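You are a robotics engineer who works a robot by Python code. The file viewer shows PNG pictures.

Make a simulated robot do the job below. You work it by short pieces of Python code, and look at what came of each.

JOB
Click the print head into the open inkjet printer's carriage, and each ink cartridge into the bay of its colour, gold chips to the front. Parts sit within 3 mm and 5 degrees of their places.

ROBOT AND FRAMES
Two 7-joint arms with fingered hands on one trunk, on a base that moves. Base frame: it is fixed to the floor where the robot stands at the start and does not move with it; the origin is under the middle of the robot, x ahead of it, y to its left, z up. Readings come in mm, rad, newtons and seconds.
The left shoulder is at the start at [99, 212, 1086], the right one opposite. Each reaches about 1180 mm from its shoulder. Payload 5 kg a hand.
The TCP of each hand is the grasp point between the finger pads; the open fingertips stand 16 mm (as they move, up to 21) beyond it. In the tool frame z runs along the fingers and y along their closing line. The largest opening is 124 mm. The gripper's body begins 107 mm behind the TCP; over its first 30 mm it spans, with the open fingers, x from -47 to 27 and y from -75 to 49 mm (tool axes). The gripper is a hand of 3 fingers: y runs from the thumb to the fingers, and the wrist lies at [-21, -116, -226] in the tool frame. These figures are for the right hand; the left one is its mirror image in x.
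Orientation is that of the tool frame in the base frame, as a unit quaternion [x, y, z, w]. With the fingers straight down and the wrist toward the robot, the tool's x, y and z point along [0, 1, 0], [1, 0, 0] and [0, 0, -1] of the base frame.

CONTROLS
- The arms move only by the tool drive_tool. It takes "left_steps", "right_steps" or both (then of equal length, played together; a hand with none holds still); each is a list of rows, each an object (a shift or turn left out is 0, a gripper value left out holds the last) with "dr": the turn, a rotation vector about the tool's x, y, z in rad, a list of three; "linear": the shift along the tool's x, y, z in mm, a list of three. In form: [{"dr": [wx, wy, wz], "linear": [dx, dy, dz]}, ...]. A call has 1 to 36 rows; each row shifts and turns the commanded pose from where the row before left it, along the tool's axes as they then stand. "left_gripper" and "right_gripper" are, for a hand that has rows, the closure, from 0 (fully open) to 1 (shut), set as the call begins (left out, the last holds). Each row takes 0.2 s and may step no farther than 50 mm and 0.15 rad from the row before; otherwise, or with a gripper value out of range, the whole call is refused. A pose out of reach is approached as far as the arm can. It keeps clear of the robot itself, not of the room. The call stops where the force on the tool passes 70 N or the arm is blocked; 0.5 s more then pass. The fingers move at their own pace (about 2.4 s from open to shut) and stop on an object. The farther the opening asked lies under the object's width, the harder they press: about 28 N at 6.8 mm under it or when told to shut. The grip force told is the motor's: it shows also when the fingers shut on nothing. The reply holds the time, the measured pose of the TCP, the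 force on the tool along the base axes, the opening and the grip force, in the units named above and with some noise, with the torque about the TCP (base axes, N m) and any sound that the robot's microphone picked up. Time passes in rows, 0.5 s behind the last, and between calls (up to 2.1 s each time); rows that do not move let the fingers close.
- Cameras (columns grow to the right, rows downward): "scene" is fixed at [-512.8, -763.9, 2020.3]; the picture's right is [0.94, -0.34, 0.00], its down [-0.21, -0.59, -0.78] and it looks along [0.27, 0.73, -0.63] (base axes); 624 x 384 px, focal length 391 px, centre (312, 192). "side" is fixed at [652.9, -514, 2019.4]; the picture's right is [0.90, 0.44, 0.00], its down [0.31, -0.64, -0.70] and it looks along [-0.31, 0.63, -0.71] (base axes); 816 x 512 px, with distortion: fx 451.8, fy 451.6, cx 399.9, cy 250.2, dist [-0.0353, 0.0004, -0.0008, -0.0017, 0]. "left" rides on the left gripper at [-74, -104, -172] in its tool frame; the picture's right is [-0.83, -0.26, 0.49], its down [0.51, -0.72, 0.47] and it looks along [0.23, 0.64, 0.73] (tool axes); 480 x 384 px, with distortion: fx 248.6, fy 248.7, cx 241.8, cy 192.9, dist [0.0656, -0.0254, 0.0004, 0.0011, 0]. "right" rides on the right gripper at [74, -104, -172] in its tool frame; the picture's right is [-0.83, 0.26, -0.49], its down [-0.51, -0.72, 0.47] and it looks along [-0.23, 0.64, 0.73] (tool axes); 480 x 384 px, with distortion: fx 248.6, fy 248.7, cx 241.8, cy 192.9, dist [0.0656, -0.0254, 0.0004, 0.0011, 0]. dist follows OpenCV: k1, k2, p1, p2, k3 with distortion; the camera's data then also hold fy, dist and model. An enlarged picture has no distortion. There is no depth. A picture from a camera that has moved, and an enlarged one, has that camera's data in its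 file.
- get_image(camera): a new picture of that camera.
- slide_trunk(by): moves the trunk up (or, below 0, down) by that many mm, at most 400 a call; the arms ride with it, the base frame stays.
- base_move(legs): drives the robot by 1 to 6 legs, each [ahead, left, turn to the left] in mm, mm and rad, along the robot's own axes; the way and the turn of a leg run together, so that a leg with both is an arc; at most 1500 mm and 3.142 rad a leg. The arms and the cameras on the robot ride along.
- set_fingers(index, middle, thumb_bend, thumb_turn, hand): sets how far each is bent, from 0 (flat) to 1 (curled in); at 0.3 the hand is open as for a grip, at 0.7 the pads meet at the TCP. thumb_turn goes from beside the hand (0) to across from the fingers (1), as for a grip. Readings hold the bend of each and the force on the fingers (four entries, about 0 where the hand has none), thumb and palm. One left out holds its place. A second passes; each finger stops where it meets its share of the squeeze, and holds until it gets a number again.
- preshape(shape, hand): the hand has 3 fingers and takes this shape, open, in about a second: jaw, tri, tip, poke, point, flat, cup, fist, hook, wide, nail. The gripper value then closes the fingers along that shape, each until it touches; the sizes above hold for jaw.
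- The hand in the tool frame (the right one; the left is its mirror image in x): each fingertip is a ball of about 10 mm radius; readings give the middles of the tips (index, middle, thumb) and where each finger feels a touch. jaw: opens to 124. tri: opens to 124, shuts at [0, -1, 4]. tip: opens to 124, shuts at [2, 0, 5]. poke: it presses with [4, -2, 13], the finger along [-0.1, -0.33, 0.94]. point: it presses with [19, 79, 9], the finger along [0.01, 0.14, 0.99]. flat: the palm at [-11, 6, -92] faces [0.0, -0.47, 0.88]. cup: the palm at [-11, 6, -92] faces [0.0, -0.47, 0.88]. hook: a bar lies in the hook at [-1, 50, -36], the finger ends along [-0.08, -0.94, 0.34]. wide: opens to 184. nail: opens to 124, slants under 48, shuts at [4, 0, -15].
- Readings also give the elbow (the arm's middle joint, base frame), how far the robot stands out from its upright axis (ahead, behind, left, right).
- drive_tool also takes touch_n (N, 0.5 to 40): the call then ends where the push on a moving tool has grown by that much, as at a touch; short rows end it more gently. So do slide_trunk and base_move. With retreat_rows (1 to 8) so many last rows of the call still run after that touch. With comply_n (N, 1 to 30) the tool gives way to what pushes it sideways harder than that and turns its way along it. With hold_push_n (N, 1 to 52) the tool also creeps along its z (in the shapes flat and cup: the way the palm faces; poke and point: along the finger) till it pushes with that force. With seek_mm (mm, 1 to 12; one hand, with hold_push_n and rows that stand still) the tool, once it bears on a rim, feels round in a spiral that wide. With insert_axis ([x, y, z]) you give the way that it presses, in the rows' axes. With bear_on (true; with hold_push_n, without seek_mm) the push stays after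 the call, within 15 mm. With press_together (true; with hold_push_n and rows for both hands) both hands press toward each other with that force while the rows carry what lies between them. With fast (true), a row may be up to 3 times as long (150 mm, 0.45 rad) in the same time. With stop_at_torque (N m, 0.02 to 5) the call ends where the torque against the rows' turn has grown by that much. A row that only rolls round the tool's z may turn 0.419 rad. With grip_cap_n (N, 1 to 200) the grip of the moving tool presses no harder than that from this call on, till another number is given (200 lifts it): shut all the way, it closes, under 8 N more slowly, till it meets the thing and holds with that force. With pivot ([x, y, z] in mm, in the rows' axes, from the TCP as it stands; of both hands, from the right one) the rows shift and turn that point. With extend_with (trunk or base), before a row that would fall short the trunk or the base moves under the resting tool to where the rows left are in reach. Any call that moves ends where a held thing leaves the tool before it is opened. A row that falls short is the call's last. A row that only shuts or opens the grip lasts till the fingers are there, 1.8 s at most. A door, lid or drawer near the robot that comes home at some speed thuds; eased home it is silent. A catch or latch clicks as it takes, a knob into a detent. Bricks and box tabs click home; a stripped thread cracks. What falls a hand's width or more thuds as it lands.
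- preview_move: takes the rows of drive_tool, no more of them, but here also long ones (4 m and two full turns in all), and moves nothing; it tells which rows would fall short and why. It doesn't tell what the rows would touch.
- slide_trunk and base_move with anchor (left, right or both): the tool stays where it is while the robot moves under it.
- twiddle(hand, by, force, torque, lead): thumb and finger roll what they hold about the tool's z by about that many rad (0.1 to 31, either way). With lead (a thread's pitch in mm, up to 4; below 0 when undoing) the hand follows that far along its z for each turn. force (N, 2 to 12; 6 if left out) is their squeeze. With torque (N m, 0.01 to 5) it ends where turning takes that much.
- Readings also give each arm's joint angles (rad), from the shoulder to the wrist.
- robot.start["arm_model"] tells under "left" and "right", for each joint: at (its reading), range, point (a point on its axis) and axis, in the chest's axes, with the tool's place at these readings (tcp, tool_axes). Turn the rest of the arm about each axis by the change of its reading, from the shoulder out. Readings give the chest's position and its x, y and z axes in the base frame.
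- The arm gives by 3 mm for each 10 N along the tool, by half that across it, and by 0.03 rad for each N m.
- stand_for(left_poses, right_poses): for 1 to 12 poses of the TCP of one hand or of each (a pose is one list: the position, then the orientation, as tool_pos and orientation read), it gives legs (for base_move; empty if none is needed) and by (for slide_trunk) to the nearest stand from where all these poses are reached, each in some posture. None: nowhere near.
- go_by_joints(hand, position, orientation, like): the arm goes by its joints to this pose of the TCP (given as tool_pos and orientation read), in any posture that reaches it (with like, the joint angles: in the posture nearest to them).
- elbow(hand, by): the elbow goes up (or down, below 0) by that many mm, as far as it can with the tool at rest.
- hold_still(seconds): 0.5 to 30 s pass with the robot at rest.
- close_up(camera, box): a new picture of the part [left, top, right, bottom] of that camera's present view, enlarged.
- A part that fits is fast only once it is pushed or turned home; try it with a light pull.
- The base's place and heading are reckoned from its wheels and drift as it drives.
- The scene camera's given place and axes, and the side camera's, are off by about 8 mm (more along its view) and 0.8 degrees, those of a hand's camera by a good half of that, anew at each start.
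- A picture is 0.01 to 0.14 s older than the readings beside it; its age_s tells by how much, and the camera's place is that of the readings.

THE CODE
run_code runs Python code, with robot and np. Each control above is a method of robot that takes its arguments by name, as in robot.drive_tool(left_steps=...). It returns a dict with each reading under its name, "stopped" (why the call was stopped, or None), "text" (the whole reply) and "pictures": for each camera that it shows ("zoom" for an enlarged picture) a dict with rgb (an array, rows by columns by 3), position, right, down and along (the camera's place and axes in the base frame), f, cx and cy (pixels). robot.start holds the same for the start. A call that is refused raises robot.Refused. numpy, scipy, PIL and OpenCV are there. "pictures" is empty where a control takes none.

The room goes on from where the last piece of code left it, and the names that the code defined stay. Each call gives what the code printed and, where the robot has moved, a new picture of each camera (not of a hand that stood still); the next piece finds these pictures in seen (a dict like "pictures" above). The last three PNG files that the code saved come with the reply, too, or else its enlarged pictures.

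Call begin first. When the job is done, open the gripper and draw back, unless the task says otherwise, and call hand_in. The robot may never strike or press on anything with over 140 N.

Request:
begin()

```text
The code runs in /workdir/runs/start0.
clock: 0.0
left_tool_pos: [619.7, 310.9, 1114.4]
left_orientation: [0.708, 0.707, 0.0, 0.0]
left_ft_force: [0.2, -0.1, -0.2]
left_wrist_torque: [0.01, 0.0, 0.01]
left_finger_gap: 123.6
left_grip_force: 0.0
left_shape: jaw
left_bend: [0.3, 0.3, 0.3, 0.97]
left_finger forces: [0.0, 0.0, 0.0, 0.1, 0.1, 0.0]
left_fingertips: [[-9.1, 70.7, 3.9], [16.1, 71.2, 4.6], [0.7, -72.3, 2.4]]
left_joint angles: [1.826, 0.984, -0.414, 2.173, 1.257, -2.011, 0.81]
left_elbow: [366.7, 602.6, 1015.0]
right_tool_pos: [737.4, -249.0, 1149.1]
right_orientation: [0.707, 0.707, 0.0, 0.0]
right_ft_force: [1.0, -0.1, 0.2]
right_wrist_torque: [0.0, 0.0, -0.01]
right_finger_gap: 123.7
right_grip_force: 0.0
right_shape: jaw
right_bend: [0.3, 0.3, 0.3, 0.97]
right_finger forces: [0.0, 0.1, 0.0, 0.0, 0.0, 0.0]
right_fingertips: [[9.2, 70.2, 4.0], [-15.8, 72.0, 4.3], [-0.2, -72.1, 2.4]]
right_joint angles: [2.129, 0.843, -0.799, 1.885, -1.96, 1.874, -2.342]
right_elbow: [435.1, -553.5, 1084.2]
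trunk travel left (down, up): [-275.0, 288.0]
robot x, y, heading: [-1.6, 2.0, -0.003]
stands out: [833.0, 297.0, 699.0, 649.0]
chest position: [83.6, -0.4, 1098.3]
chest axes: [[0.8074, 0.0, -0.59], [0.0, 1.0, 0.0], [0.59, 0.0, 0.8074]]
at 0 s; pictures: scene, right, left, side
```

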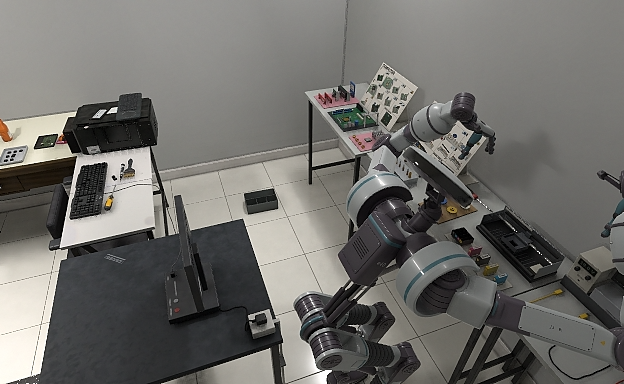

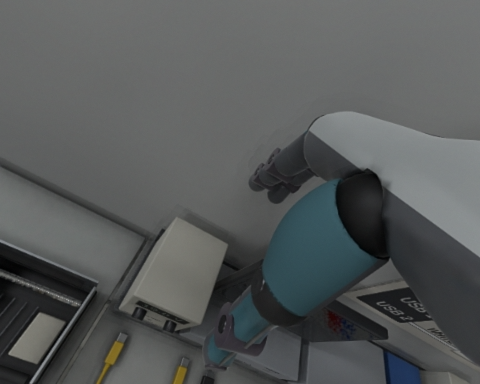

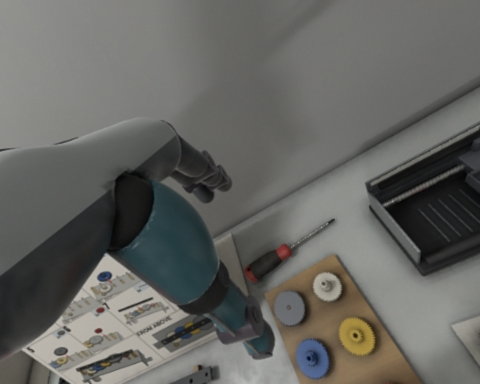

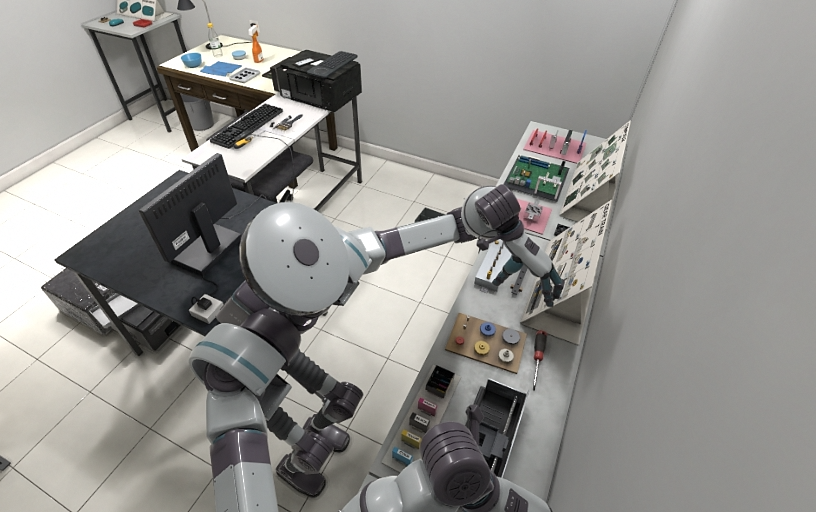

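```python
import numpy as np
print(robot.start.keys())
print(robot.start['arm_model'])
r=robot.close_up(camera='side',box=[370,350,550,490])
r2=robot.close_up(camera='scene',box=[430,190,590,310])
for x in (r,r2):
    p=x['pictures']['zoom']; print({k:v for k,v in p.items() if k!='rgb'}, p['rgb'].shape)
```

```text
dict_keys(['stopped', 'text', 'clock', 'left_tool_pos', 'left_orientation', 'left_ft_force', 'left_wrist_torque', 'left_finger_gap', 'left_grip_force', 'left_shape', 'left_bend', 'left_finger forces', 'left_fingertips', 'left_joint angles', 'left_elbow', 'right_tool_pos', 'right_orientation', 'right_ft_force', 'right_wrist_torque', 'right_finger_gap', 'right_grip_force', 'right_shape', 'right_bend', 'right_finger forces', 'right_fingertips', 'right_joint angles', 'right_elbow', 'trunk travel left (down, up)', 'robot x, y, heading', 'stands out', 'chest position', 'chest axes', 'pictures', 'arm_model'])
{'left': {'at': [1.82544, 0.98471, -0.41399, 2.17328, 1.25576, -2.0101, 0.81001], 'range': [[-1.15192, 2.96706], [-0.40143, 2.56563], [-2.56563, 2.56563], [0.03491, 2.51327], [-2.86234, 2.86234], [-2.00713, 2.00713], [-3.00197, 3.00197]], 'point': [[20.0, 127.9, 0.0], [20.0, 211.7, 0.0], [96.8, 331.3, 20.0], [279.4, 602.3, 101.5], [265.2, 529.8, 227.2], [197.3, 333.0, 443.6], [250.0, 333.0, 427.6]], 'axis': [[0.0, -1.0, 0.0], [-0.2518, 0.0, 0.9678], [-0.5353, -0.8331, -0.1393], [0.8395, -0.5064, -0.1972], [0.2261, 0.6554, -0.7206], [-0.2098, -0.6897, -0.6931], [-0.9571, -0.0001, 0.2898]], 'slides': [False, False, False, False, False, False, False], 'tcp': [423.9, 311.7, 329.8], 'tool_axes': [[-0.0001, 1.0, -0.0002], [0.8074, 0.0002, 0.59], [0.59, -0.0001, -0.8074]]}, 'right': {'at': [2.12965, 0.84369, -0.80006, 1.88478, -1.9607, 1.87413, -2.34258], 'range': [[-1.15192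, 2.96706], [-0.40143, 2.56563], [-2.56563, 2.56563], [0.03491, 2.51327], [-2.86234, 2.86234], [-2.00713, 2.00713], [-3.00197, 3.00197]], 'point': [[20.0, -128.0, 0.0], [20.0, -211.7, 0.0], [100.9, -319.0, 50.6], [292.7, -552.0, 200.0], [299.7, -475.5, 324.0], [271.7, -270.1, 541.2], [324.3, -270.1, 525.2]], 'axis': [[0.0, -1.0, 0.0], [0.5303, 0.0, -0.8478], [0.5636, -0.7471, 0.3525], [-0.8217, -0.4631, 0.3322], [-0.0933, 0.6843, 0.7232], [-0.2077, 0.697, -0.6863], [0.9571, 0.0001, -0.2897]], 'slides': [False, False, False, False, False, False, False], 'tcp': [498.2, -248.7, 427.4], 'tool_axes': [[-0.0002, 1.0, -0.0004], [0.8074, 0.0004, 0.5901], [0.5901, -0.0002, -0.8074]]}}
{'position': array([ 652.9, -514. , 2019.4]), 'right': array([0.8999, 0.4362, 0.    ]), 'down': array([ 0.3095, -0.6386, -0.7045]), 'along': array([-0.3073,  0.634 , -0.7097]), 'f': 1600.0, 'cx': 190.3, 'cy': -354.3, 'age_s': 0.127} (510, 816, 3)
{'position': array([-512.8, -763.9, 2020.3]), 'right': array([ 0.9396, -0.3423,  0.    ]), 'down': array([-0.2148, -0.5895, -0.7787]), 'along': array([ 0.2665,  0.7316, -0.6274]), 'f': 1252.4, 'cx': -321.6, 'cy': 6.4, 'age_s': 0.073} (384, 624, 3)
at 0 s; pictures: 002_zoom.png, 003_zoom.png
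```

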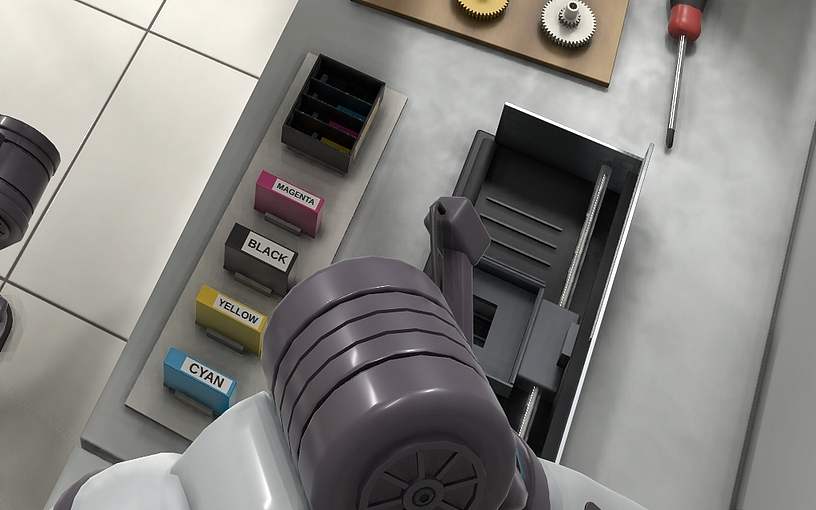

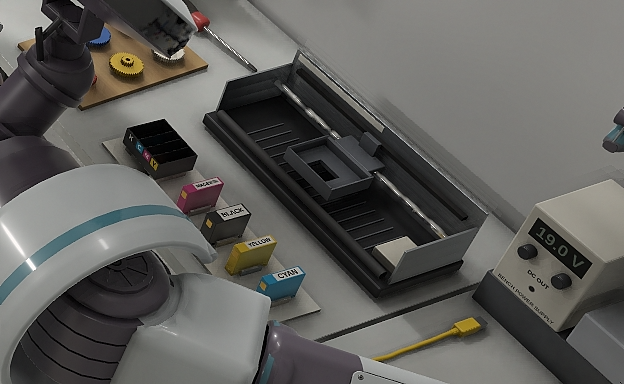

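```python
from PIL import Image
import cv2
from scipy.spatial.transform import Rotation as Rot
def save(p,name,scale=1):
    im=Image.fromarray(p['rgb'])
    if scale!=1: im=im.resize((int(im.width*scale),int(im.height*scale)),Image.LANCZOS)
    im.save(name)
def ray(p,u,v):
    fy=p.get('fy',p['f'])
    if p.get('dist') is not None:
        K=np.array([[p['f'],0,p['cx']],[0,fy,p['cy']],[0,0,1.]])
        x,y=cv2.undistortPoints(np.array([[[u,v]]],float),K,np.array(p['dist'],float))[0,0]
    else:
        x=(u-p['cx'])/p['f']; y=(v-p['cy'])/fy
    d=np.array(p['along'])+x*np.array(p['right'])+y*np.array(p['down'])
    return np.array(p['position'],float),d/np.linalg.norm(d)
def onz(p,u,v,z):
    o,d=ray(p,u,v); return o+d*(z-o[2])/d[2]
def tri(*obs):
    A=np.zeros((3,3));b=np.zeros(3);rs=[]
    for p,u,v in obs:
        o,d=ray(p,u,v);M=np.eye(3)-np.outer(d,d);A+=M;b+=M@o;rs.append((o,M))
    X=np.linalg.solve(A,b)
    return X.round(1),[round(float(np.linalg.norm(M@(X-o))),1) for o,M in rs]
def proj(p,X):
    d=np.array(X,float)-p['position']
    c=np.array([d@p['right'],d@p['down'],d@p['along']])
    if p.get('dist') is not None:
        K=np.array([[p['f'],0,p['cx']],[0,p.get('fy',p['f']),p['cy']],[0,0,1.]])
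        return cv2.projectPoints(c[None],np.zeros(3),np.zeros(3),K,np.array(p['dist'],float))[0][0,0]
    return np.array([p['cx']+p['f']*c[0]/c[2],p['cy']+p['f']*c[1]/c[2]])
S1=r['pictures']['zoom'];C1=r2['pictures']['zoom']
print('cyan',tri((S1,207,373),(C1,288,273)))
print('mag',tri((S1,296,193),(C1,207,185)))
print('black',tri((S1,267,251),(C1,233,212)))
print('yellow',tri((S1,238,312),(C1,260,242)))
print('head corner',tri((S1,320,55),(C1,126,128)))
print('printer corner',tri((S1,505,103),(C1,227,81)))
a=robot.close_up(camera='scene',box=[455,215,520,280])['pictures']['zoom']
b=robot.close_up(camera='scene',box=[490,212,545,252])['pictures']['zoom']
c=robot.close_up(camera='side',box=[410,355,480,405])['pictures']['zoom']
```

```text
cyan (array([ 476.4, -122.9,  863.3]), [0.1, 0.1])
mag (array([480.1,  26.6, 861.1]), [0.7, 0.7])
black (array([478.7, -24.2, 863.5]), [0.4, 0.4])
yellow (array([478. , -73.9, 862.8]), [0.6, 0.6])
head corner (array([449.7, 148.7, 856.2]), [1.2, 1.2])
printer corner (array([601.1, 151. , 892.1]), [0.2, 0.2])
at 0 s; pictures: 004_zoom.png, 005_zoom.png, 006_zoom.png
```

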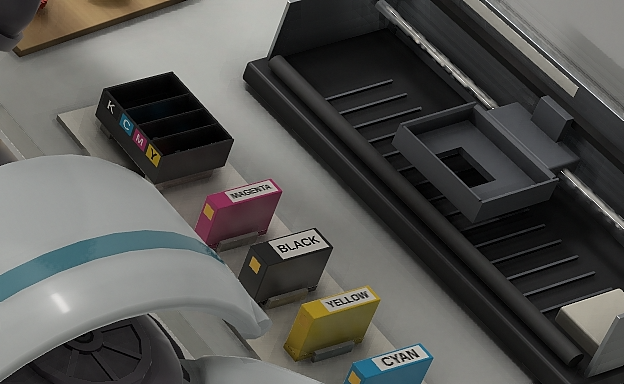

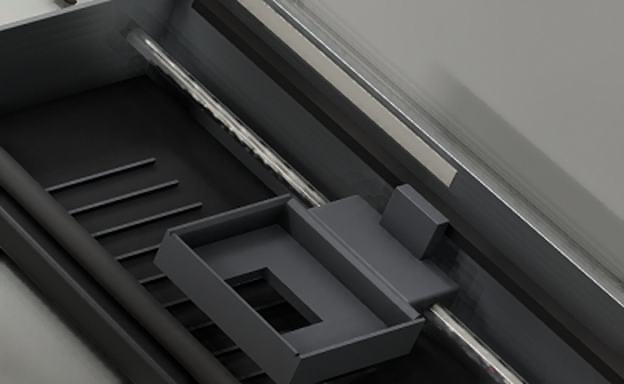

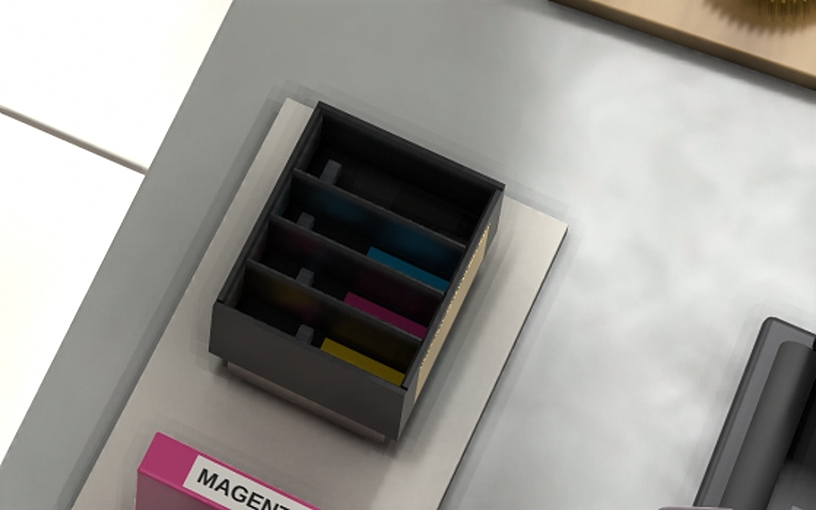

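```python
ST={'last':robot.start}
def upd(r):
    ST['last']=r; return r
def pose(h,r=None):
    r=r or ST['last']
    return np.array(r[h+'_tool_pos'],float),Rot.from_quat(r[h+'_orientation'])
RD=Rot.from_matrix(np.array([[0,1,0],[1,0,0],[0,0,-1.]]).T)
def mkrows(p0,R0,p1,R1,step=40,rstep=0.12,nmin=1):
    p0=np.array(p0,float);p1=np.array(p1,float)
    rv=(R0.inv()*R1).as_rotvec()
    n=int(max(nmin,np.ceil(np.linalg.norm(p1-p0)/step),np.ceil(np.linalg.norm(rv)/rstep)))
    rows=[];R=R0
    for i in range(n):
        rows.append({'dr':(rv/n).tolist(),'linear':R.inv().apply((p1-p0)/n).tolist()})
        R=R*Rot.from_rotvec(rv/n)
    return rows
def brief(r,h):
    p,R=pose(h,r)
    print(h,'pos',p,'rot-from-down(deg,base)',np.degrees((R*RD.inv()).as_rotvec()).round(2),'F',r[h+'_ft_force'],'T',r[h+'_wrist_torque'],'gap',r[h+'_finger_gap'],'grip',r[h+'_grip_force'],'stopped',r['stopped'])
def go(h,p1,R1=None,step=40,rstep=0.12,nmin=1,grip=None,quiet=False,**kw):
    p0,R0=pose(h)
    if R1 is None:R1=R0
    rows=mkrows(p0,R0,p1,R1,step,rstep,nmin)
    args={h+'_steps':rows}
    if grip is not None: args[h+'_gripper']=grip
    r=upd(robot.drive_tool(**args,**kw))
    if not quiet: brief(r,h)
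    return r
def prev(h,p1,R1=None):
    p0,R0=pose(h)
    if R1 is None:R1=R0
    r=robot.preview_move(**{h+'_steps':mkrows(p0,R0,p1,R1)})
    print(r['text'])
print('wall base',onz(S1,735,500,820),onz(S1,810,40,820))
print('table front',onz(S1,82,440,820),onz(S1,295,5,820))
print('carriage',onz(C1,288,148,860),onz(C1,370,177,860),onz(C1,330,190,860))
prev('right',[620,-380,1150],RD)
prev('left',[520,170,1050],RD)
prev('left',[475,110,860],RD)
prev('left',[475,-125,860],RD)
prev('left',[610,0,880],RD)
```

```text
wall base [834.39451508 -26.30618392 820.        ] [812.46636776 362.58121487 820.        ]
table front [ 409.98987945 -188.57606945  820.        ] [405.6544244  203.42287775 820.        ]
carriage [621.74268273  44.29926251 860.        ] [683.30312284 -32.61642565 860.        ] [619.82146426 -33.05572487 860.        ]
every row is in reach
right fingertips at the last pose, as now bent (base frame): [[691.0, -371.0, 1146.0], [692.0, -396.0, 1145.0], [548.0, -380.0, 1148.0]]
every row is in reach
left fingertips at the last pose, as now bent (base frame): [[591.0, 162.0, 1046.0], [591.0, 187.0, 1045.0], [448.0, 170.0, 1048.0]]
left hand would fall short: row 5, 6, 7, 8, 9 (row 5: joint 4 at its end (1 is at the shoulder); short by 17.0 mm and 0.0 rad; the last pose is in reach with the trunk moved by 200.0 mm; with extend_with the robot looks for a place from which the rows are in reach)
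left fingertips at the last pose, as now bent (base frame): [[546.0, 102.0, 856.0], [546.0, 127.0, 855.0], [403.0, 111.0, 858.0]]
every row is in reach
left fingertips at the last pose, as now bent (base frame): [[547.0, -133.0, 856.0], [547.0, -108.0, 855.0], [404.0, -124.0, 858.0]]
every row is in reach
left fingertips at the last pose, as now bent (base frame): [[682.0, -8.0, 876.0], [682.0, 17.0, 875.0], [539.0, 0.0, 878.0]]
at 0 s; pictures: scene, side
```

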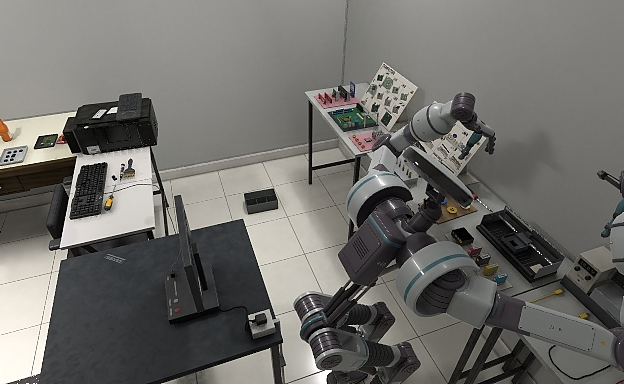

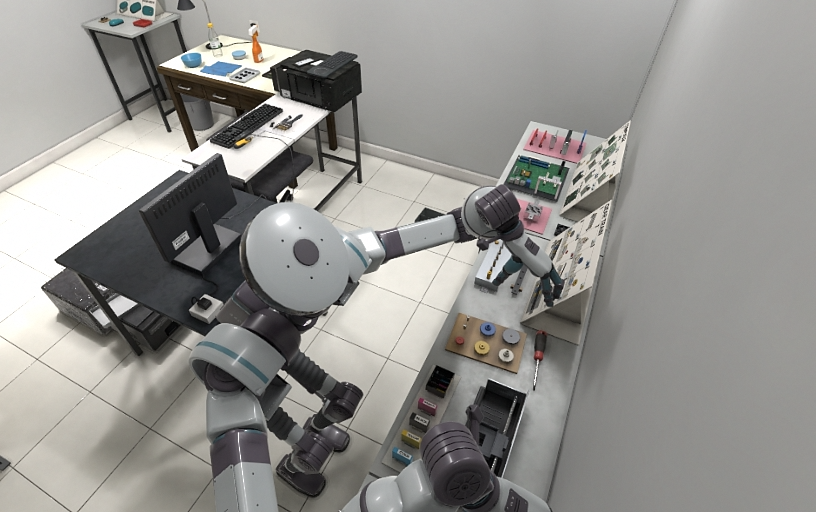

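```python
q=RD.as_quat().tolist()
P=[[475,110,855],[475,110,960],[475,-125,855],[475,-125,960],[640,0,870],[640,0,980]]
print(robot.stand_for(left_poses=[p+q for p in P]))
print(robot.stand_for(right_poses=[p+q for p in P]))
prev('right',[475,110,860],RD)
prev('right',[475,-125,860],RD)
prev('right',[640,0,880],RD)
```

```text
{'stopped': None, 'text': 'legs: [[0.0, 150.0, 0.0]]\nby: 100.0', 'legs': [[0.0, 150.0, 0.0]], 'by': 100.0, 'pictures': {}}
{'stopped': None, 'text': 'legs: [[-75.0, -150.0, 0.0]]\nby: 0.0', 'legs': [[-75.0, -150.0, 0.0]], 'by': 0.0, 'pictures': {}}
every row is in reach
right fingertips at the last pose, as now bent (base frame): [[546.0, 119.0, 857.0], [547.0, 94.0, 856.0], [403.0, 109.0, 859.0]]
right hand would fall short: row 8, 9, 10, 11 (row 8: joint 4 at its end (1 is at the shoulder); short by 16.0 mm and 0.0 rad; the last pose is in reach with the trunk moved by 200.0 mm; with extend_with the robot looks for a place from which the rows are in reach)
right fingertips at the last pose, as now bent (base frame): [[545.0, -116.0, 856.0], [546.0, -141.0, 855.0], [402.0, -125.0, 858.0]]
every row is in reach
right fingertips at the last pose, as now bent (base frame): [[711.0, 9.0, 876.0], [712.0, -16.0, 875.0], [568.0, 0.0, 878.0]]
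at 0 s; pictures: scene, side
```

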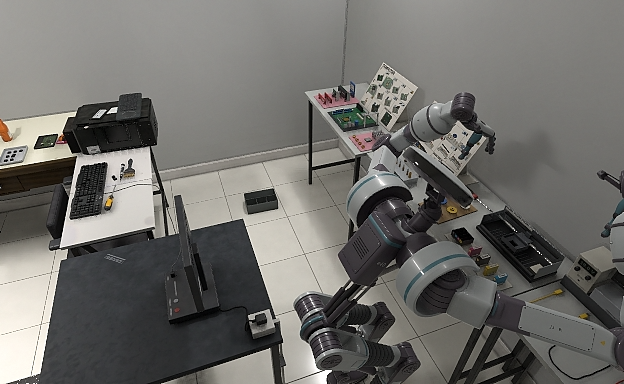

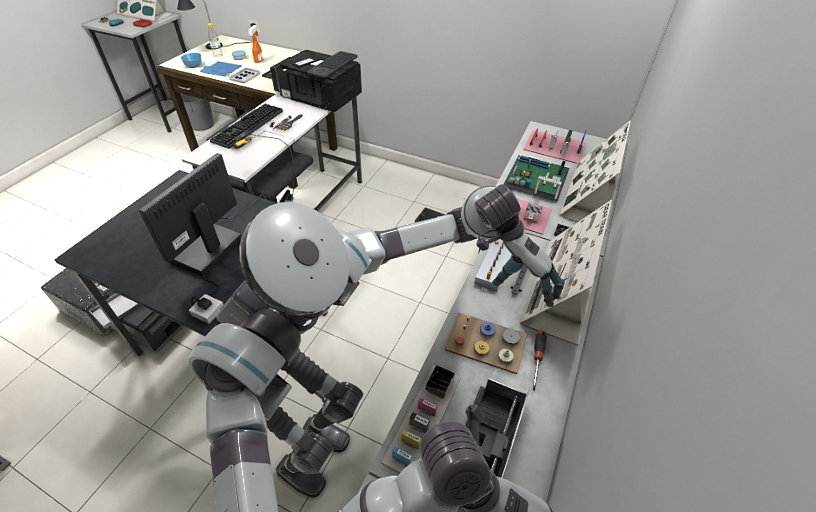

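```python
r=upd(robot.slide_trunk(by=200)); print(r['text'])
for p in P: prev('left',p,RD)
```

```text
clock: 3.1
left_tool_pos: [620.8, 311.6, 1312.6]
left_orientation: [0.707, 0.707, -0.002, -0.001]
left_ft_force: [0.0, -0.1, 0.1]
left_wrist_torque: [0.0, 0.02, -0.03]
left_finger_gap: 123.6
left_grip_force: 0.1
left_shape: jaw
left_bend: [0.3, 0.3, 0.3, 0.97]
left_finger forces: [0.0, 0.0, 0.0, 0.1, 0.0, 0.0]
left_fingertips: [[-9.1, 70.7, 3.9], [16.1, 71.2, 4.6], [0.7, -72.3, 2.4]]
left_joint angles: [1.62, 0.935, -0.454, 2.086, 1.189, -1.995, 0.752]
left_elbow: [349.5, 587.0, 1208.7]
right_tool_pos: [737.8, -247.7, 1347.6]
right_orientation: [0.707, 0.708, -0.002, -0.001]
right_ft_force: [-0.3, -0.3, -0.2]
right_wrist_torque: [0.0, 0.0, 0.01]
right_finger_gap: 123.6
right_grip_force: 0.0
right_shape: jaw
right_bend: [0.3, 0.3, 0.3, 0.97]
right_finger forces: [0.0, 0.1, 0.0, 0.0, 0.0, 0.0]
right_fingertips: [[9.2, 70.2, 4.0], [-15.8, 72.0, 4.3], [-0.2, -72.1, 2.4]]
right_joint angles: [2.011, 0.848, -0.967, 1.78, -1.93, 1.763, -2.367]
right_elbow: [398.5, -551.7, 1318.3]
trunk travel left (down, up): [-475.0, 88.0]
robot x, y, heading: [-1.5, 2.0, -0.003]
stands out: [834.0, 260.0, 685.0, 647.0]
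chest position: [44.0, 0.6, 1291.2]
chest axes: [[0.9195, 0.0, -0.393], [0.0, 1.0, 0.0], [0.393, 0.0, 0.9195]]
left hand would fall short: row 10, 11 (row 10: joint 4 at its end (1 is at the shoulder); short by 37.0 mm and 0.0 rad; another posture of the arm reaches the last pose; with extend_with the robot looks for a place from which the rows are in reach)
left fingertips at the last pose, as now bent (base frame): [[547.0, 102.0, 852.0], [547.0, 127.0, 851.0], [404.0, 110.0, 854.0]]
left hand would fall short: row 8, 9, 10, 11 (row 8: joint 4 at its end (1 is at the shoulder); short by 41.0 mm and 0.0 rad; the last pose is in reach with the trunk moved by 50.0 mm; with extend_with the robot looks for a place from which the rows are in reach)
left fingertips at the last pose, as now bent (base frame): [[546.0, 102.0, 957.0], [546.0, 127.0, 956.0], [403.0, 111.0, 958.0]]
every row is in reach
left fingertips at the last pose, as now bent (base frame): [[547.0, -134.0, 852.0], [547.0, -109.0, 851.0], [404.0, -125.0, 854.0]]
every row is in reach
left fingertips at the last pose, as now bent (base frame): [[547.0, -133.0, 956.0], [547.0, -108.0, 956.0], [404.0, -124.0, 958.0]]
every row is in reach
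left fingertips at the last pose, as now bent (base frame): [[712.0, -8.0, 868.0], [712.0, 17.0, 867.0], [569.0, 1.0, 869.0]]
every row is in reach
left fingertips at the last pose, as now bent (base frame): [[711.0, -8.0, 978.0], [711.0, 17.0, 977.0], [568.0, 1.0, 979.0]]
at 3 s; pictures: scene, right, left, side
```

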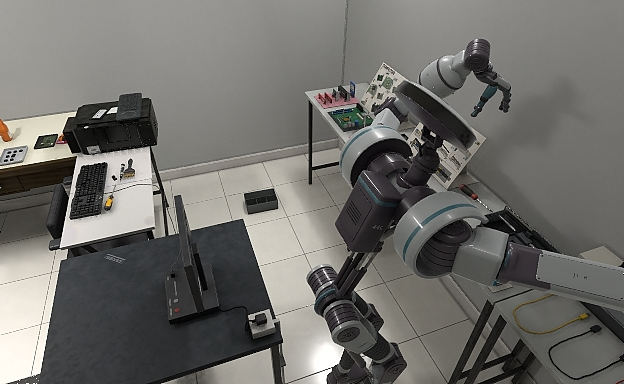

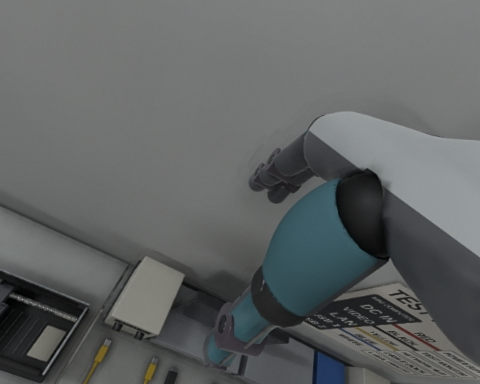

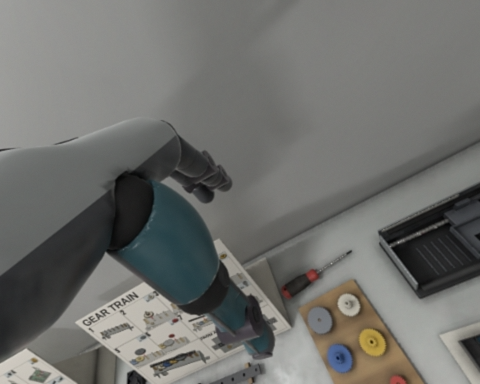

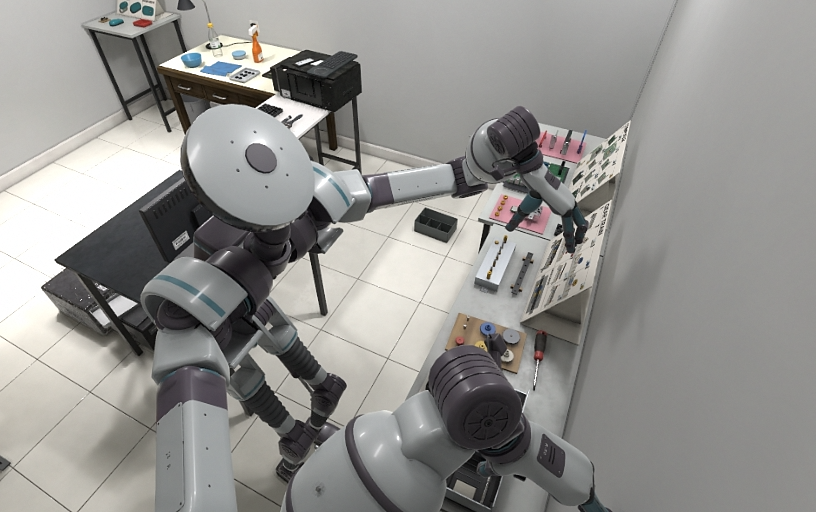

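```python
sc=robot.start['pictures']['scene'];sd=robot.start['pictures']['side']
print('socket',tri((sc,261,322),(sd,205,306)))
print('monitor label',onz(sc,243,220,740),onz(sc,283,341,740))
r=upd(robot.slide_trunk(by=-200)); print(r['stands out'],r['chest position'])
```

```text
socket (array([-407.3,   74.8,  737.5]), [1.3, 1.3])
monitor label [-352.56949822  641.34706656  740.        ] [-353.27354445  -25.86928031  740.        ]
[832.0, 297.0, 700.0, 657.0] [81.5, 0.0, 1099.3]
at 6 s; pictures: scene, right, left, side
```

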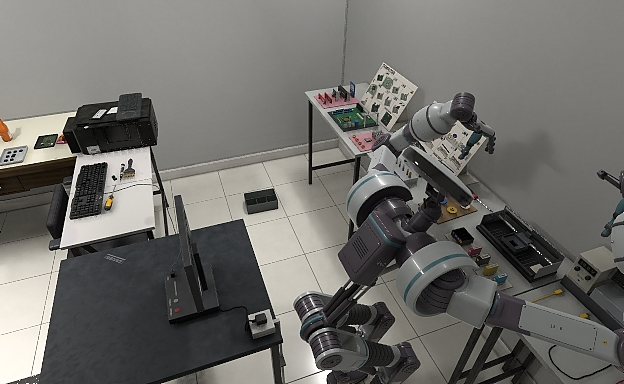

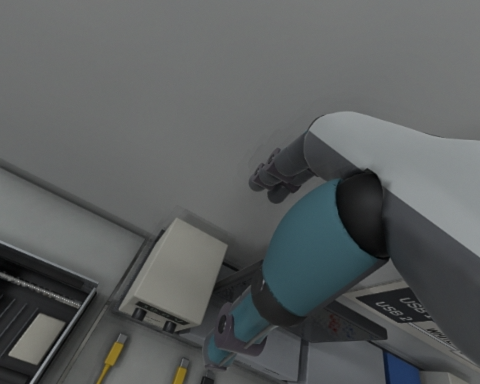

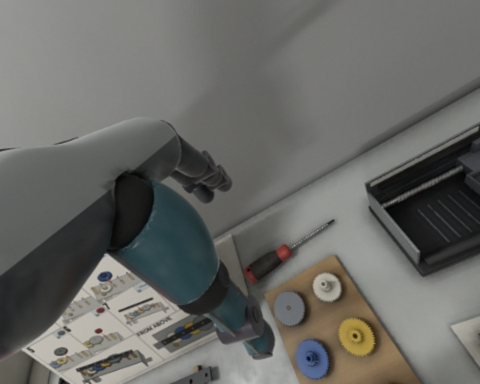

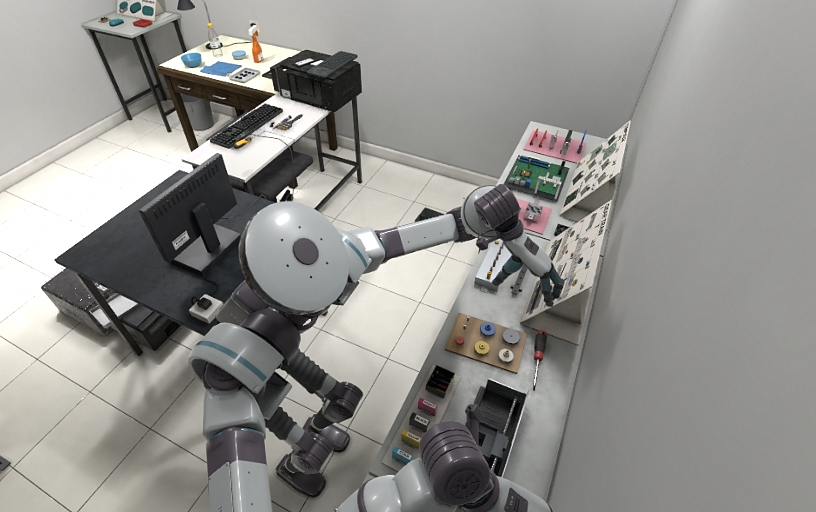

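```python
go('right',[600,-450,1150],RD)
go('left',[580,60,1100],RD)
r=upd(robot.base_move(legs=[[0,180,0]])); print(r['text'])
for p in P: prev('left',p,RD)
```

```text
right pos [ 597.2 -451.8 1147.6] rot-from-down(deg,base) [ 0.16 -0.32  0.08] F [-0.4, 0.1, 0.0] T [0.02, -0.03, -0.01] gap 123.6 grip 0.1 stopped None
left pos [ 580.5   58.5 1098.5] rot-from-down(deg,base) [-0.08  0.24  0.08] F [-0.5, -0.7, -0.1] T [0.01, 0.01, 0.0] gap 123.6 grip 0.1 stopped None
clock: 12.9
left_tool_pos: [580.3, 239.3, 1098.7]
left_orientation: [0.708, 0.706, -0.001, -0.002]
left_ft_force: [0.0, -0.5, 0.4]
left_wrist_torque: [0.01, -0.01, -0.02]
left_finger_gap: 123.6
left_grip_force: 0.2
left_shape: jaw
left_bend: [0.3, 0.3, 0.3, 0.97]
left_finger forces: [0.1, 0.0, 0.0, 0.0, 0.0, 0.1]
left_fingertips: [[-9.1, 70.7, 3.9], [15.8, 70.4, 4.7], [0.7, -72.3, 2.4]]
left_joint angles: [2.442, 0.721, -1.204, 2.265, 1.395, -1.831, 1.47]
left_elbow: [469.1, 684.2, 1190.4]
right_tool_pos: [596.8, -269.9, 1148.7]
right_orientation: [0.709, 0.705, 0.0, -0.001]
right_ft_force: [0.3, -0.9, -0.2]
right_wrist_torque: [0.0, 0.01, 0.01]
right_finger_gap: 123.6
right_grip_force: 0.1
right_shape: jaw
right_bend: [0.3, 0.3, 0.3, 0.97]
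right_finger forces: [0.0, 0.1, 0.0, 0.1, 0.0, 0.0]
right_fingertips: [[9.2, 70.2, 4.0], [-15.8, 72.0, 4.3], [-0.2, -72.1, 2.4]]
right_joint angles: [2.119, 1.415, -0.78, 2.033, -1.634, 1.679, -2.569]
right_elbow: [195.3, -494.1, 1104.2]
trunk travel left (down, up): [-276.0, 287.0]
robot x, y, heading: [0.2, 189.0, -0.009]
stands out: [694.0, 297.0, 588.0, 766.0]
chest position: [82.8, 184.7, 1099.5]
chest axes: [[0.8079, -0.0037, -0.5892], [0.0051, 1.0, 0.0007], [0.5892, -0.0036, 0.808]]
every row is in reach
left fingertips at the last pose, as now bent (base frame): [[548.0, 103.0, 851.0], [548.0, 128.0, 850.0], [405.0, 112.0, 853.0]]
every row is in reach
left fingertips at the last pose, as now bent (base frame): [[548.0, 103.0, 956.0], [548.0, 128.0, 955.0], [405.0, 112.0, 958.0]]
every row is in reach
left fingertips at the last pose, as now bent (base frame): [[548.0, -132.0, 852.0], [548.0, -107.0, 851.0], [405.0, -123.0, 854.0]]
every row is in reach
left fingertips at the last pose, as now bent (base frame): [[547.0, -132.0, 957.0], [547.0, -107.0, 956.0], [404.0, -122.0, 959.0]]
every row is in reach
left fingertips at the last pose, as now bent (base frame): [[713.0, -7.0, 867.0], [713.0, 18.0, 866.0], [570.0, 2.0, 868.0]]
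every row is in reach
left fingertips at the last pose, as now bent (base frame): [[713.0, -7.0, 977.0], [713.0, 18.0, 976.0], [570.0, 2.0, 979.0]]
at 13 s; pictures: scene, right, left, side
```

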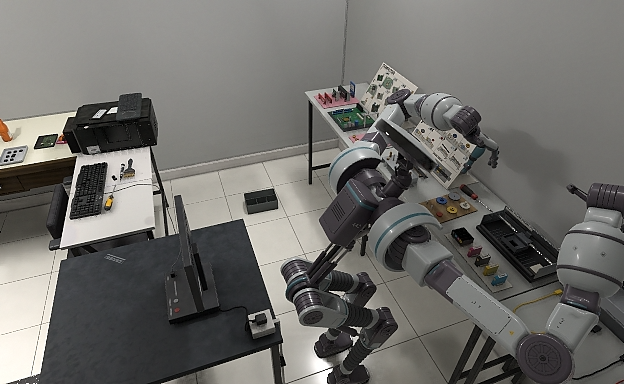

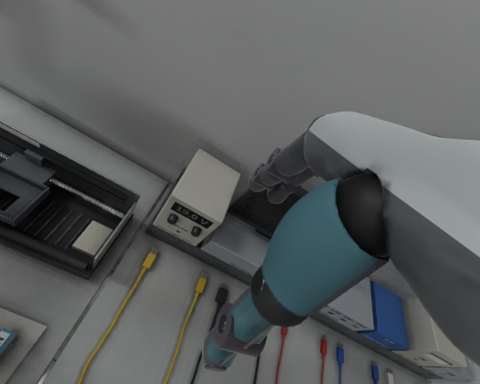

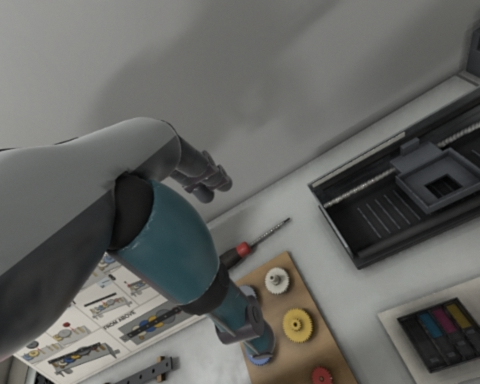

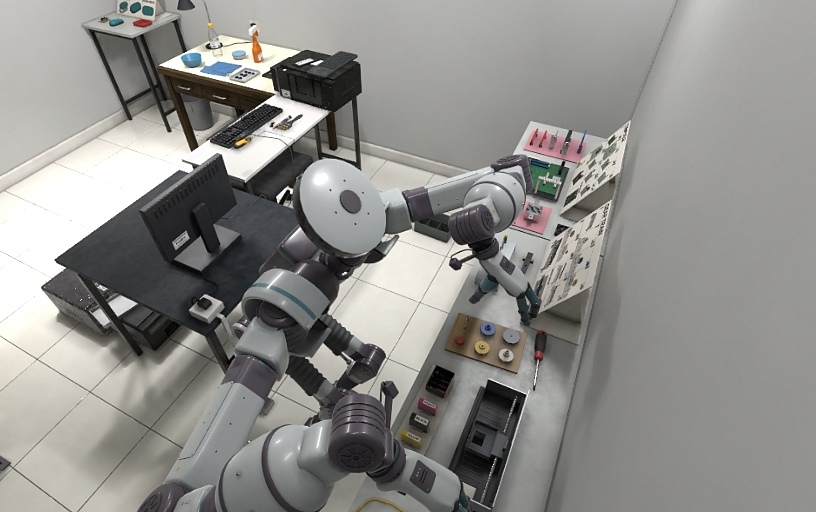

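```python
def cam(c):
    return robot.get_image(camera=c)['pictures'][c]
def zoom(c,X,mm,p=None):
    p=p or cam(c)
    u,v=proj(p,X);d=(np.array(X)-p['position'])@p['along']
    H,W=p['rgb'].shape[:2]
    hw=max(mm/2*p['f']/d,W/16);hh=hw*H/W
    u=np.clip(u,hw,W-hw);v=np.clip(v,hh,H-hh)
    box=[int(round(x)) for x in (u-hw,v-hh,u+hw,v+hh)]
    z=robot.close_up(camera=c,box=box)['pictures']['zoom']
    return z
def gam(rgb,g=0.6):
    return (255*(rgb/255.)**g).astype(np.uint8)
def show(p,name,scale=2,g=0.65):
    im=Image.fromarray(gam(p['rgb'],g))
    if scale!=1: im=im.resize((int(im.width*scale),int(im.height*scale)),Image.BICUBIC)
    im.save(name)
V={}
HEAD=np.array([475,110,850.]);CAR=np.array([645,0,855.])
r=go('left',[520,170,980],RD)
r=upd(robot.hold_still(seconds=0.6))
p=cam('left');print({k:v for k,v in p.items() if k!='rgb'})
V['h1']=zoom('left',HEAD,150,p);V['c1']=zoom('left',CAR,170,p)
print({k:v for k,v in V['h1'].items() if k!='rgb'})
V['h1']['tool']=V['c1']['tool']=pose('left')
show(V['h1'],'a.png');show(V['c1'],'b.png')
```

```text
left pos [520.1 174.  980.5] rot-from-down(deg,base) [-0.08  0.08 -0.16] F [0.1, -0.5, 0.3] T [0.01, 0.0, 0.02] gap 123.6 grip 0.0 stopped None
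{'position': array([ 415.2,  100. , 1152.8]), 'right': array([-0.2636, -0.8301, -0.4915]), 'down': array([-0.7198,  0.5084, -0.4726]), 'along': array([ 0.6422,  0.2292, -0.7314]), 'f': 248.6, 'cx': 241.8, 'cy': 192.9, 'fy': 248.7, 'dist': array([ 0.0656, -0.0254,  0.0004,  0.0011,  0.    ]), 'model': 'radial', 'age_s': 0.026}
{'position': array([ 415.2,  100. , 1152.8]), 'right': array([-0.2636, -0.8301, -0.4915]), 'down': array([-0.7198,  0.5084, -0.4726]), 'along': array([ 0.6422,  0.2292, -0.7314]), 'f': 855.8, 'cx': -164.7, 'cy': -150.4, 'age_s': 0.026}
at 16 s; pictures: scene, left, side, a.png, b.png
```

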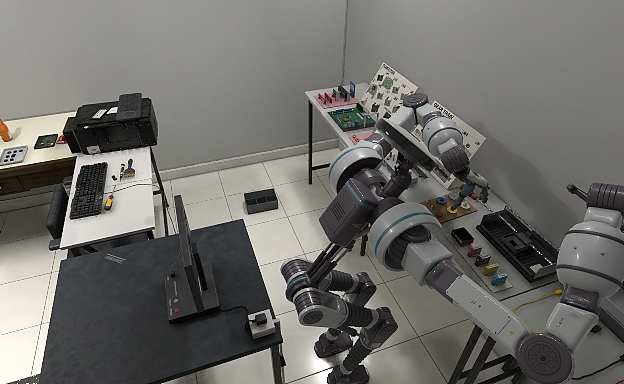

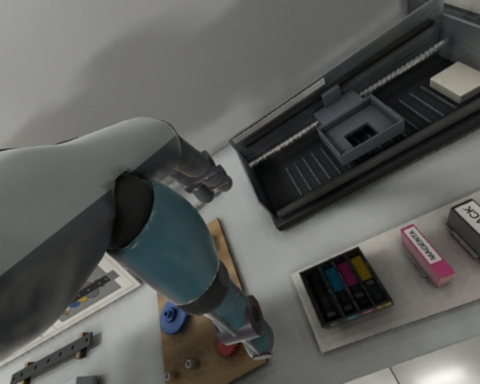

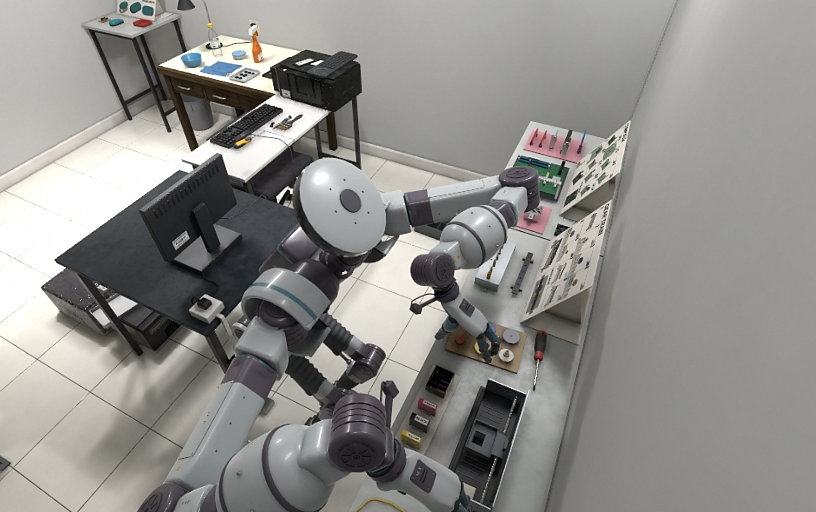

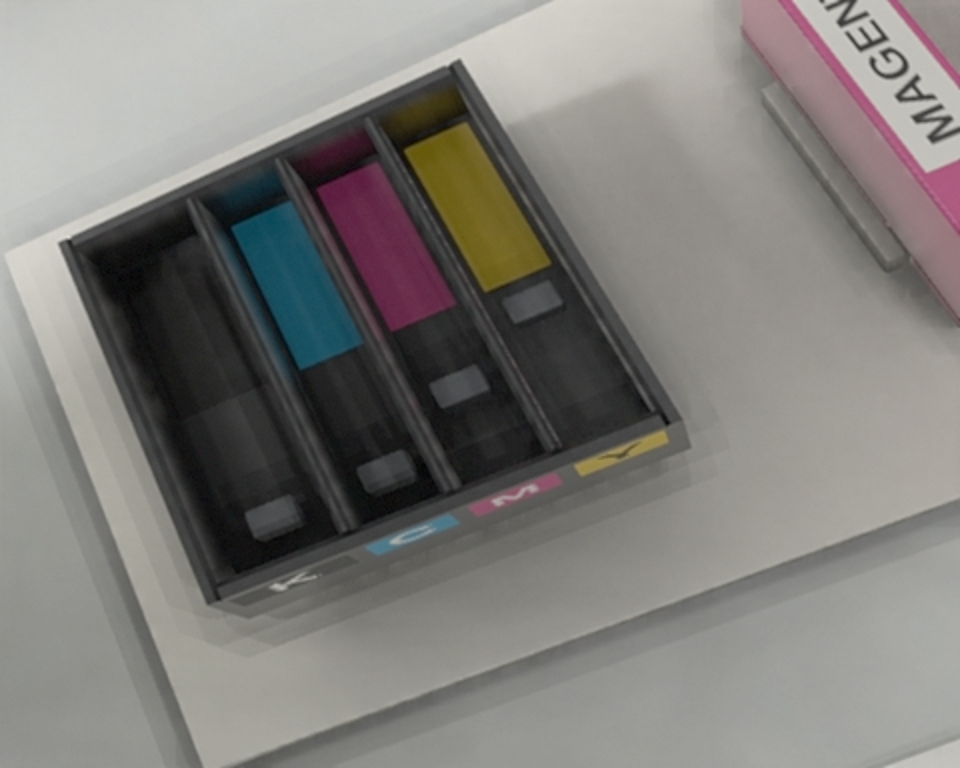

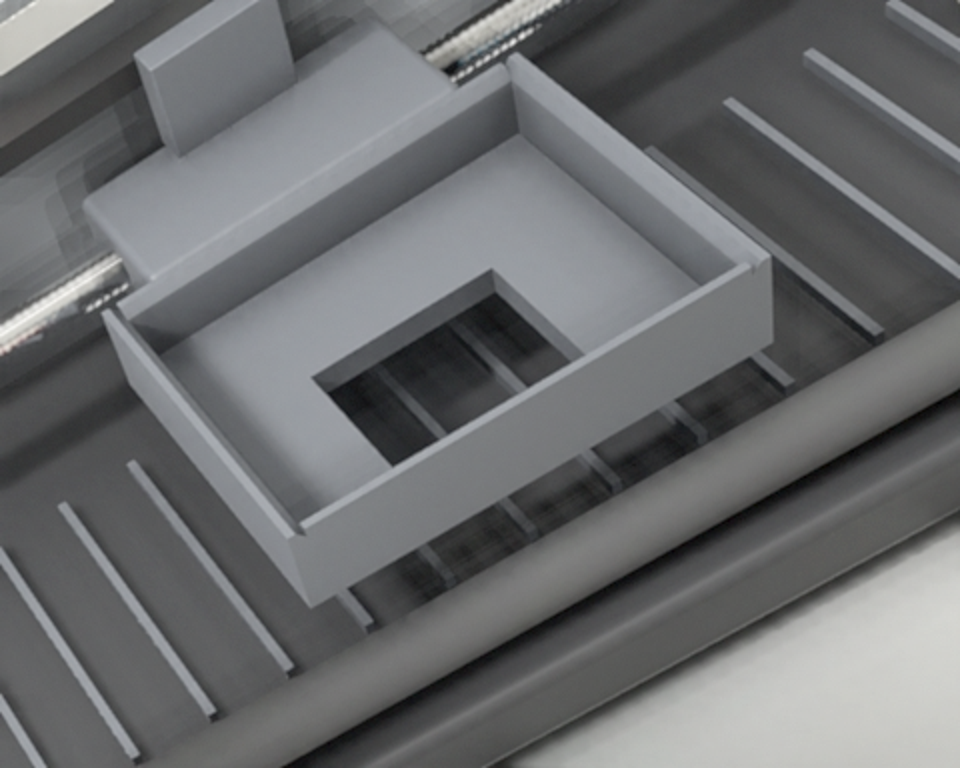

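```python
def Rb(yaw=0,pitch=0,roll=0):
    return Rot.from_euler('z',yaw,degrees=True)*Rot.from_euler('y',pitch,degrees=True)*Rot.from_euler('x',roll,degrees=True)*RD
CM={'left':(np.array([-74,-104,-172.]),np.array([[-0.83,-0.26,0.49],[0.51,-0.72,0.47],[0.23,0.64,0.73]])),
    'right':(np.array([74,-104,-172.]),np.array([[-0.83,0.26,-0.49],[-0.51,-0.72,0.47],[-0.23,0.64,0.73]]))}
def viewpose(h,X,R,dist,uv):
    o,A=CM[h];d=np.array([(uv[0]-242)/248.6,(uv[1]-193)/248.6,1])@A;d/=np.linalg.norm(d)
    return np.array(X)-dist*R.apply(d)-R.apply(o)
MID=np.array([560,50,850.])
cands={'2':Rb(-45),'3':Rb(35),'4':Rb(0,-25),'5':Rb(-10,15)}
VP={}
for k,R in cands.items():
    p=viewpose('left',MID,R,345,(360,200));VP[k]=(p,R);print(k,p.round());prev('left',p,R)
```

```text
2 [609. 171. 983.]
every row is in reach
left fingertips at the last pose, as now bent (base frame): [[655.0, 113.0, 979.0], [673.0, 130.0, 978.0], [560.0, 221.0, 981.0]]
3 [449. 120. 983.]
every row is in reach
left fingertips at the last pose, as now bent (base frame): [[514.0, 151.0, 979.0], [501.0, 172.0, 978.0], [392.0, 77.0, 981.0]]
4 [458. 171. 949.]
left hand would fall short: row 1, 2, 3, 4 (row 1: joint 4 at its end (1 is at the shoulder); short by 4.0 mm and 0.017 rad; the last pose is in reach with the trunk moved by 250.0 mm; with extend_with the robot looks for a place from which the rows are in reach)
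left fingertips at the last pose, as now bent (base frame): [[526.0, 160.0, 975.0], [527.0, 185.0, 975.0], [395.0, 169.0, 916.0]]
5 [566. 171. 991.]
every row is in reach
left fingertips at the last pose, as now bent (base frame): [[633.0, 149.0, 970.0], [638.0, 173.0, 969.0], [499.0, 182.0, 1008.0]]
at 16 s; pictures: scene, side
```

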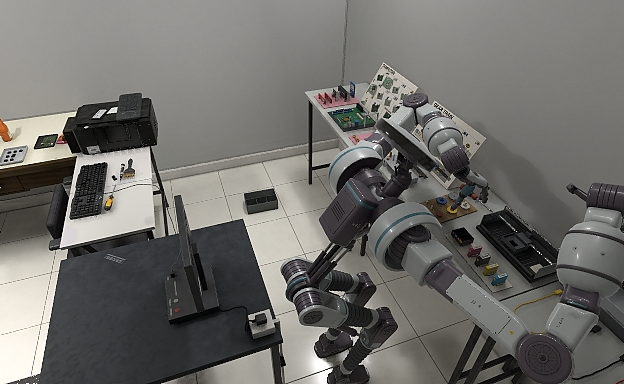

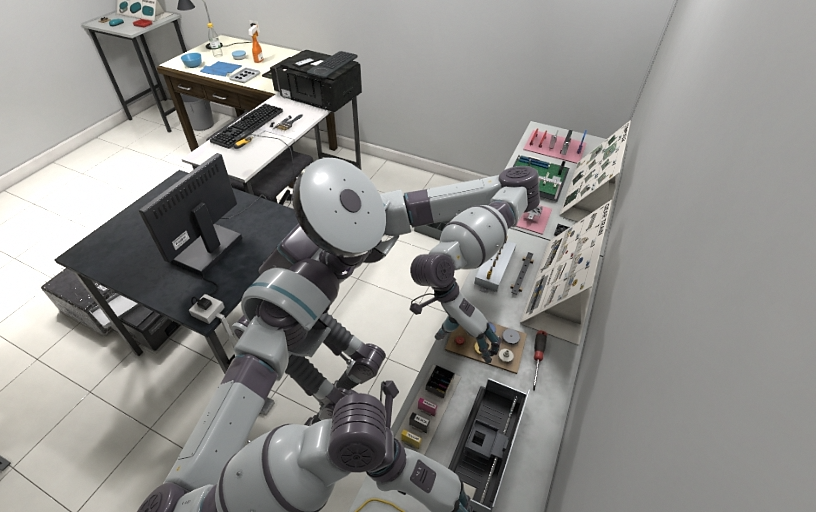

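```python
def snap(k,h='left',items=None,showit=True):
    r=upd(robot.hold_still(seconds=0.8))
    p=cam(h);V['f'+k]=p;p['tool']=pose(h)
    out=[]
    for nm,X,mm in (items or [('h',HEAD,150),('c',CAR,170)]):
        z=zoom(h,X,mm,p);z['tool']=pose(h);z['hand']=h;V[nm+k]=z;out.append(nm+k)
    if showit:
        for n in out: show(V[n],n+'.png')
    print('elbow',r[h+'_elbow'],'joints',r[h+'_joint angles'],'chest',r['chest position'])
R=Rb(-38);go('left',viewpose('left',MID,R,345,(360,200)),R)
snap('2')
```

```text
left pos [595.2 175.6 984.1] rot-from-down(deg,base) [  0.33  -0.5  -38.05] F [1.0, 0.5, 0.4] T [0.01, -0.01, 0.01] gap 123.6 grip 0.0 stopped None
elbow [465.2, 699.4, 1141.6] joints [2.332, 0.759, -1.408, 2.272, 1.299, -1.29, 0.92] chest [82.3, 185.9, 1099.5]
at 18 s; pictures: scene, left, side, h2.png, c2.png
```

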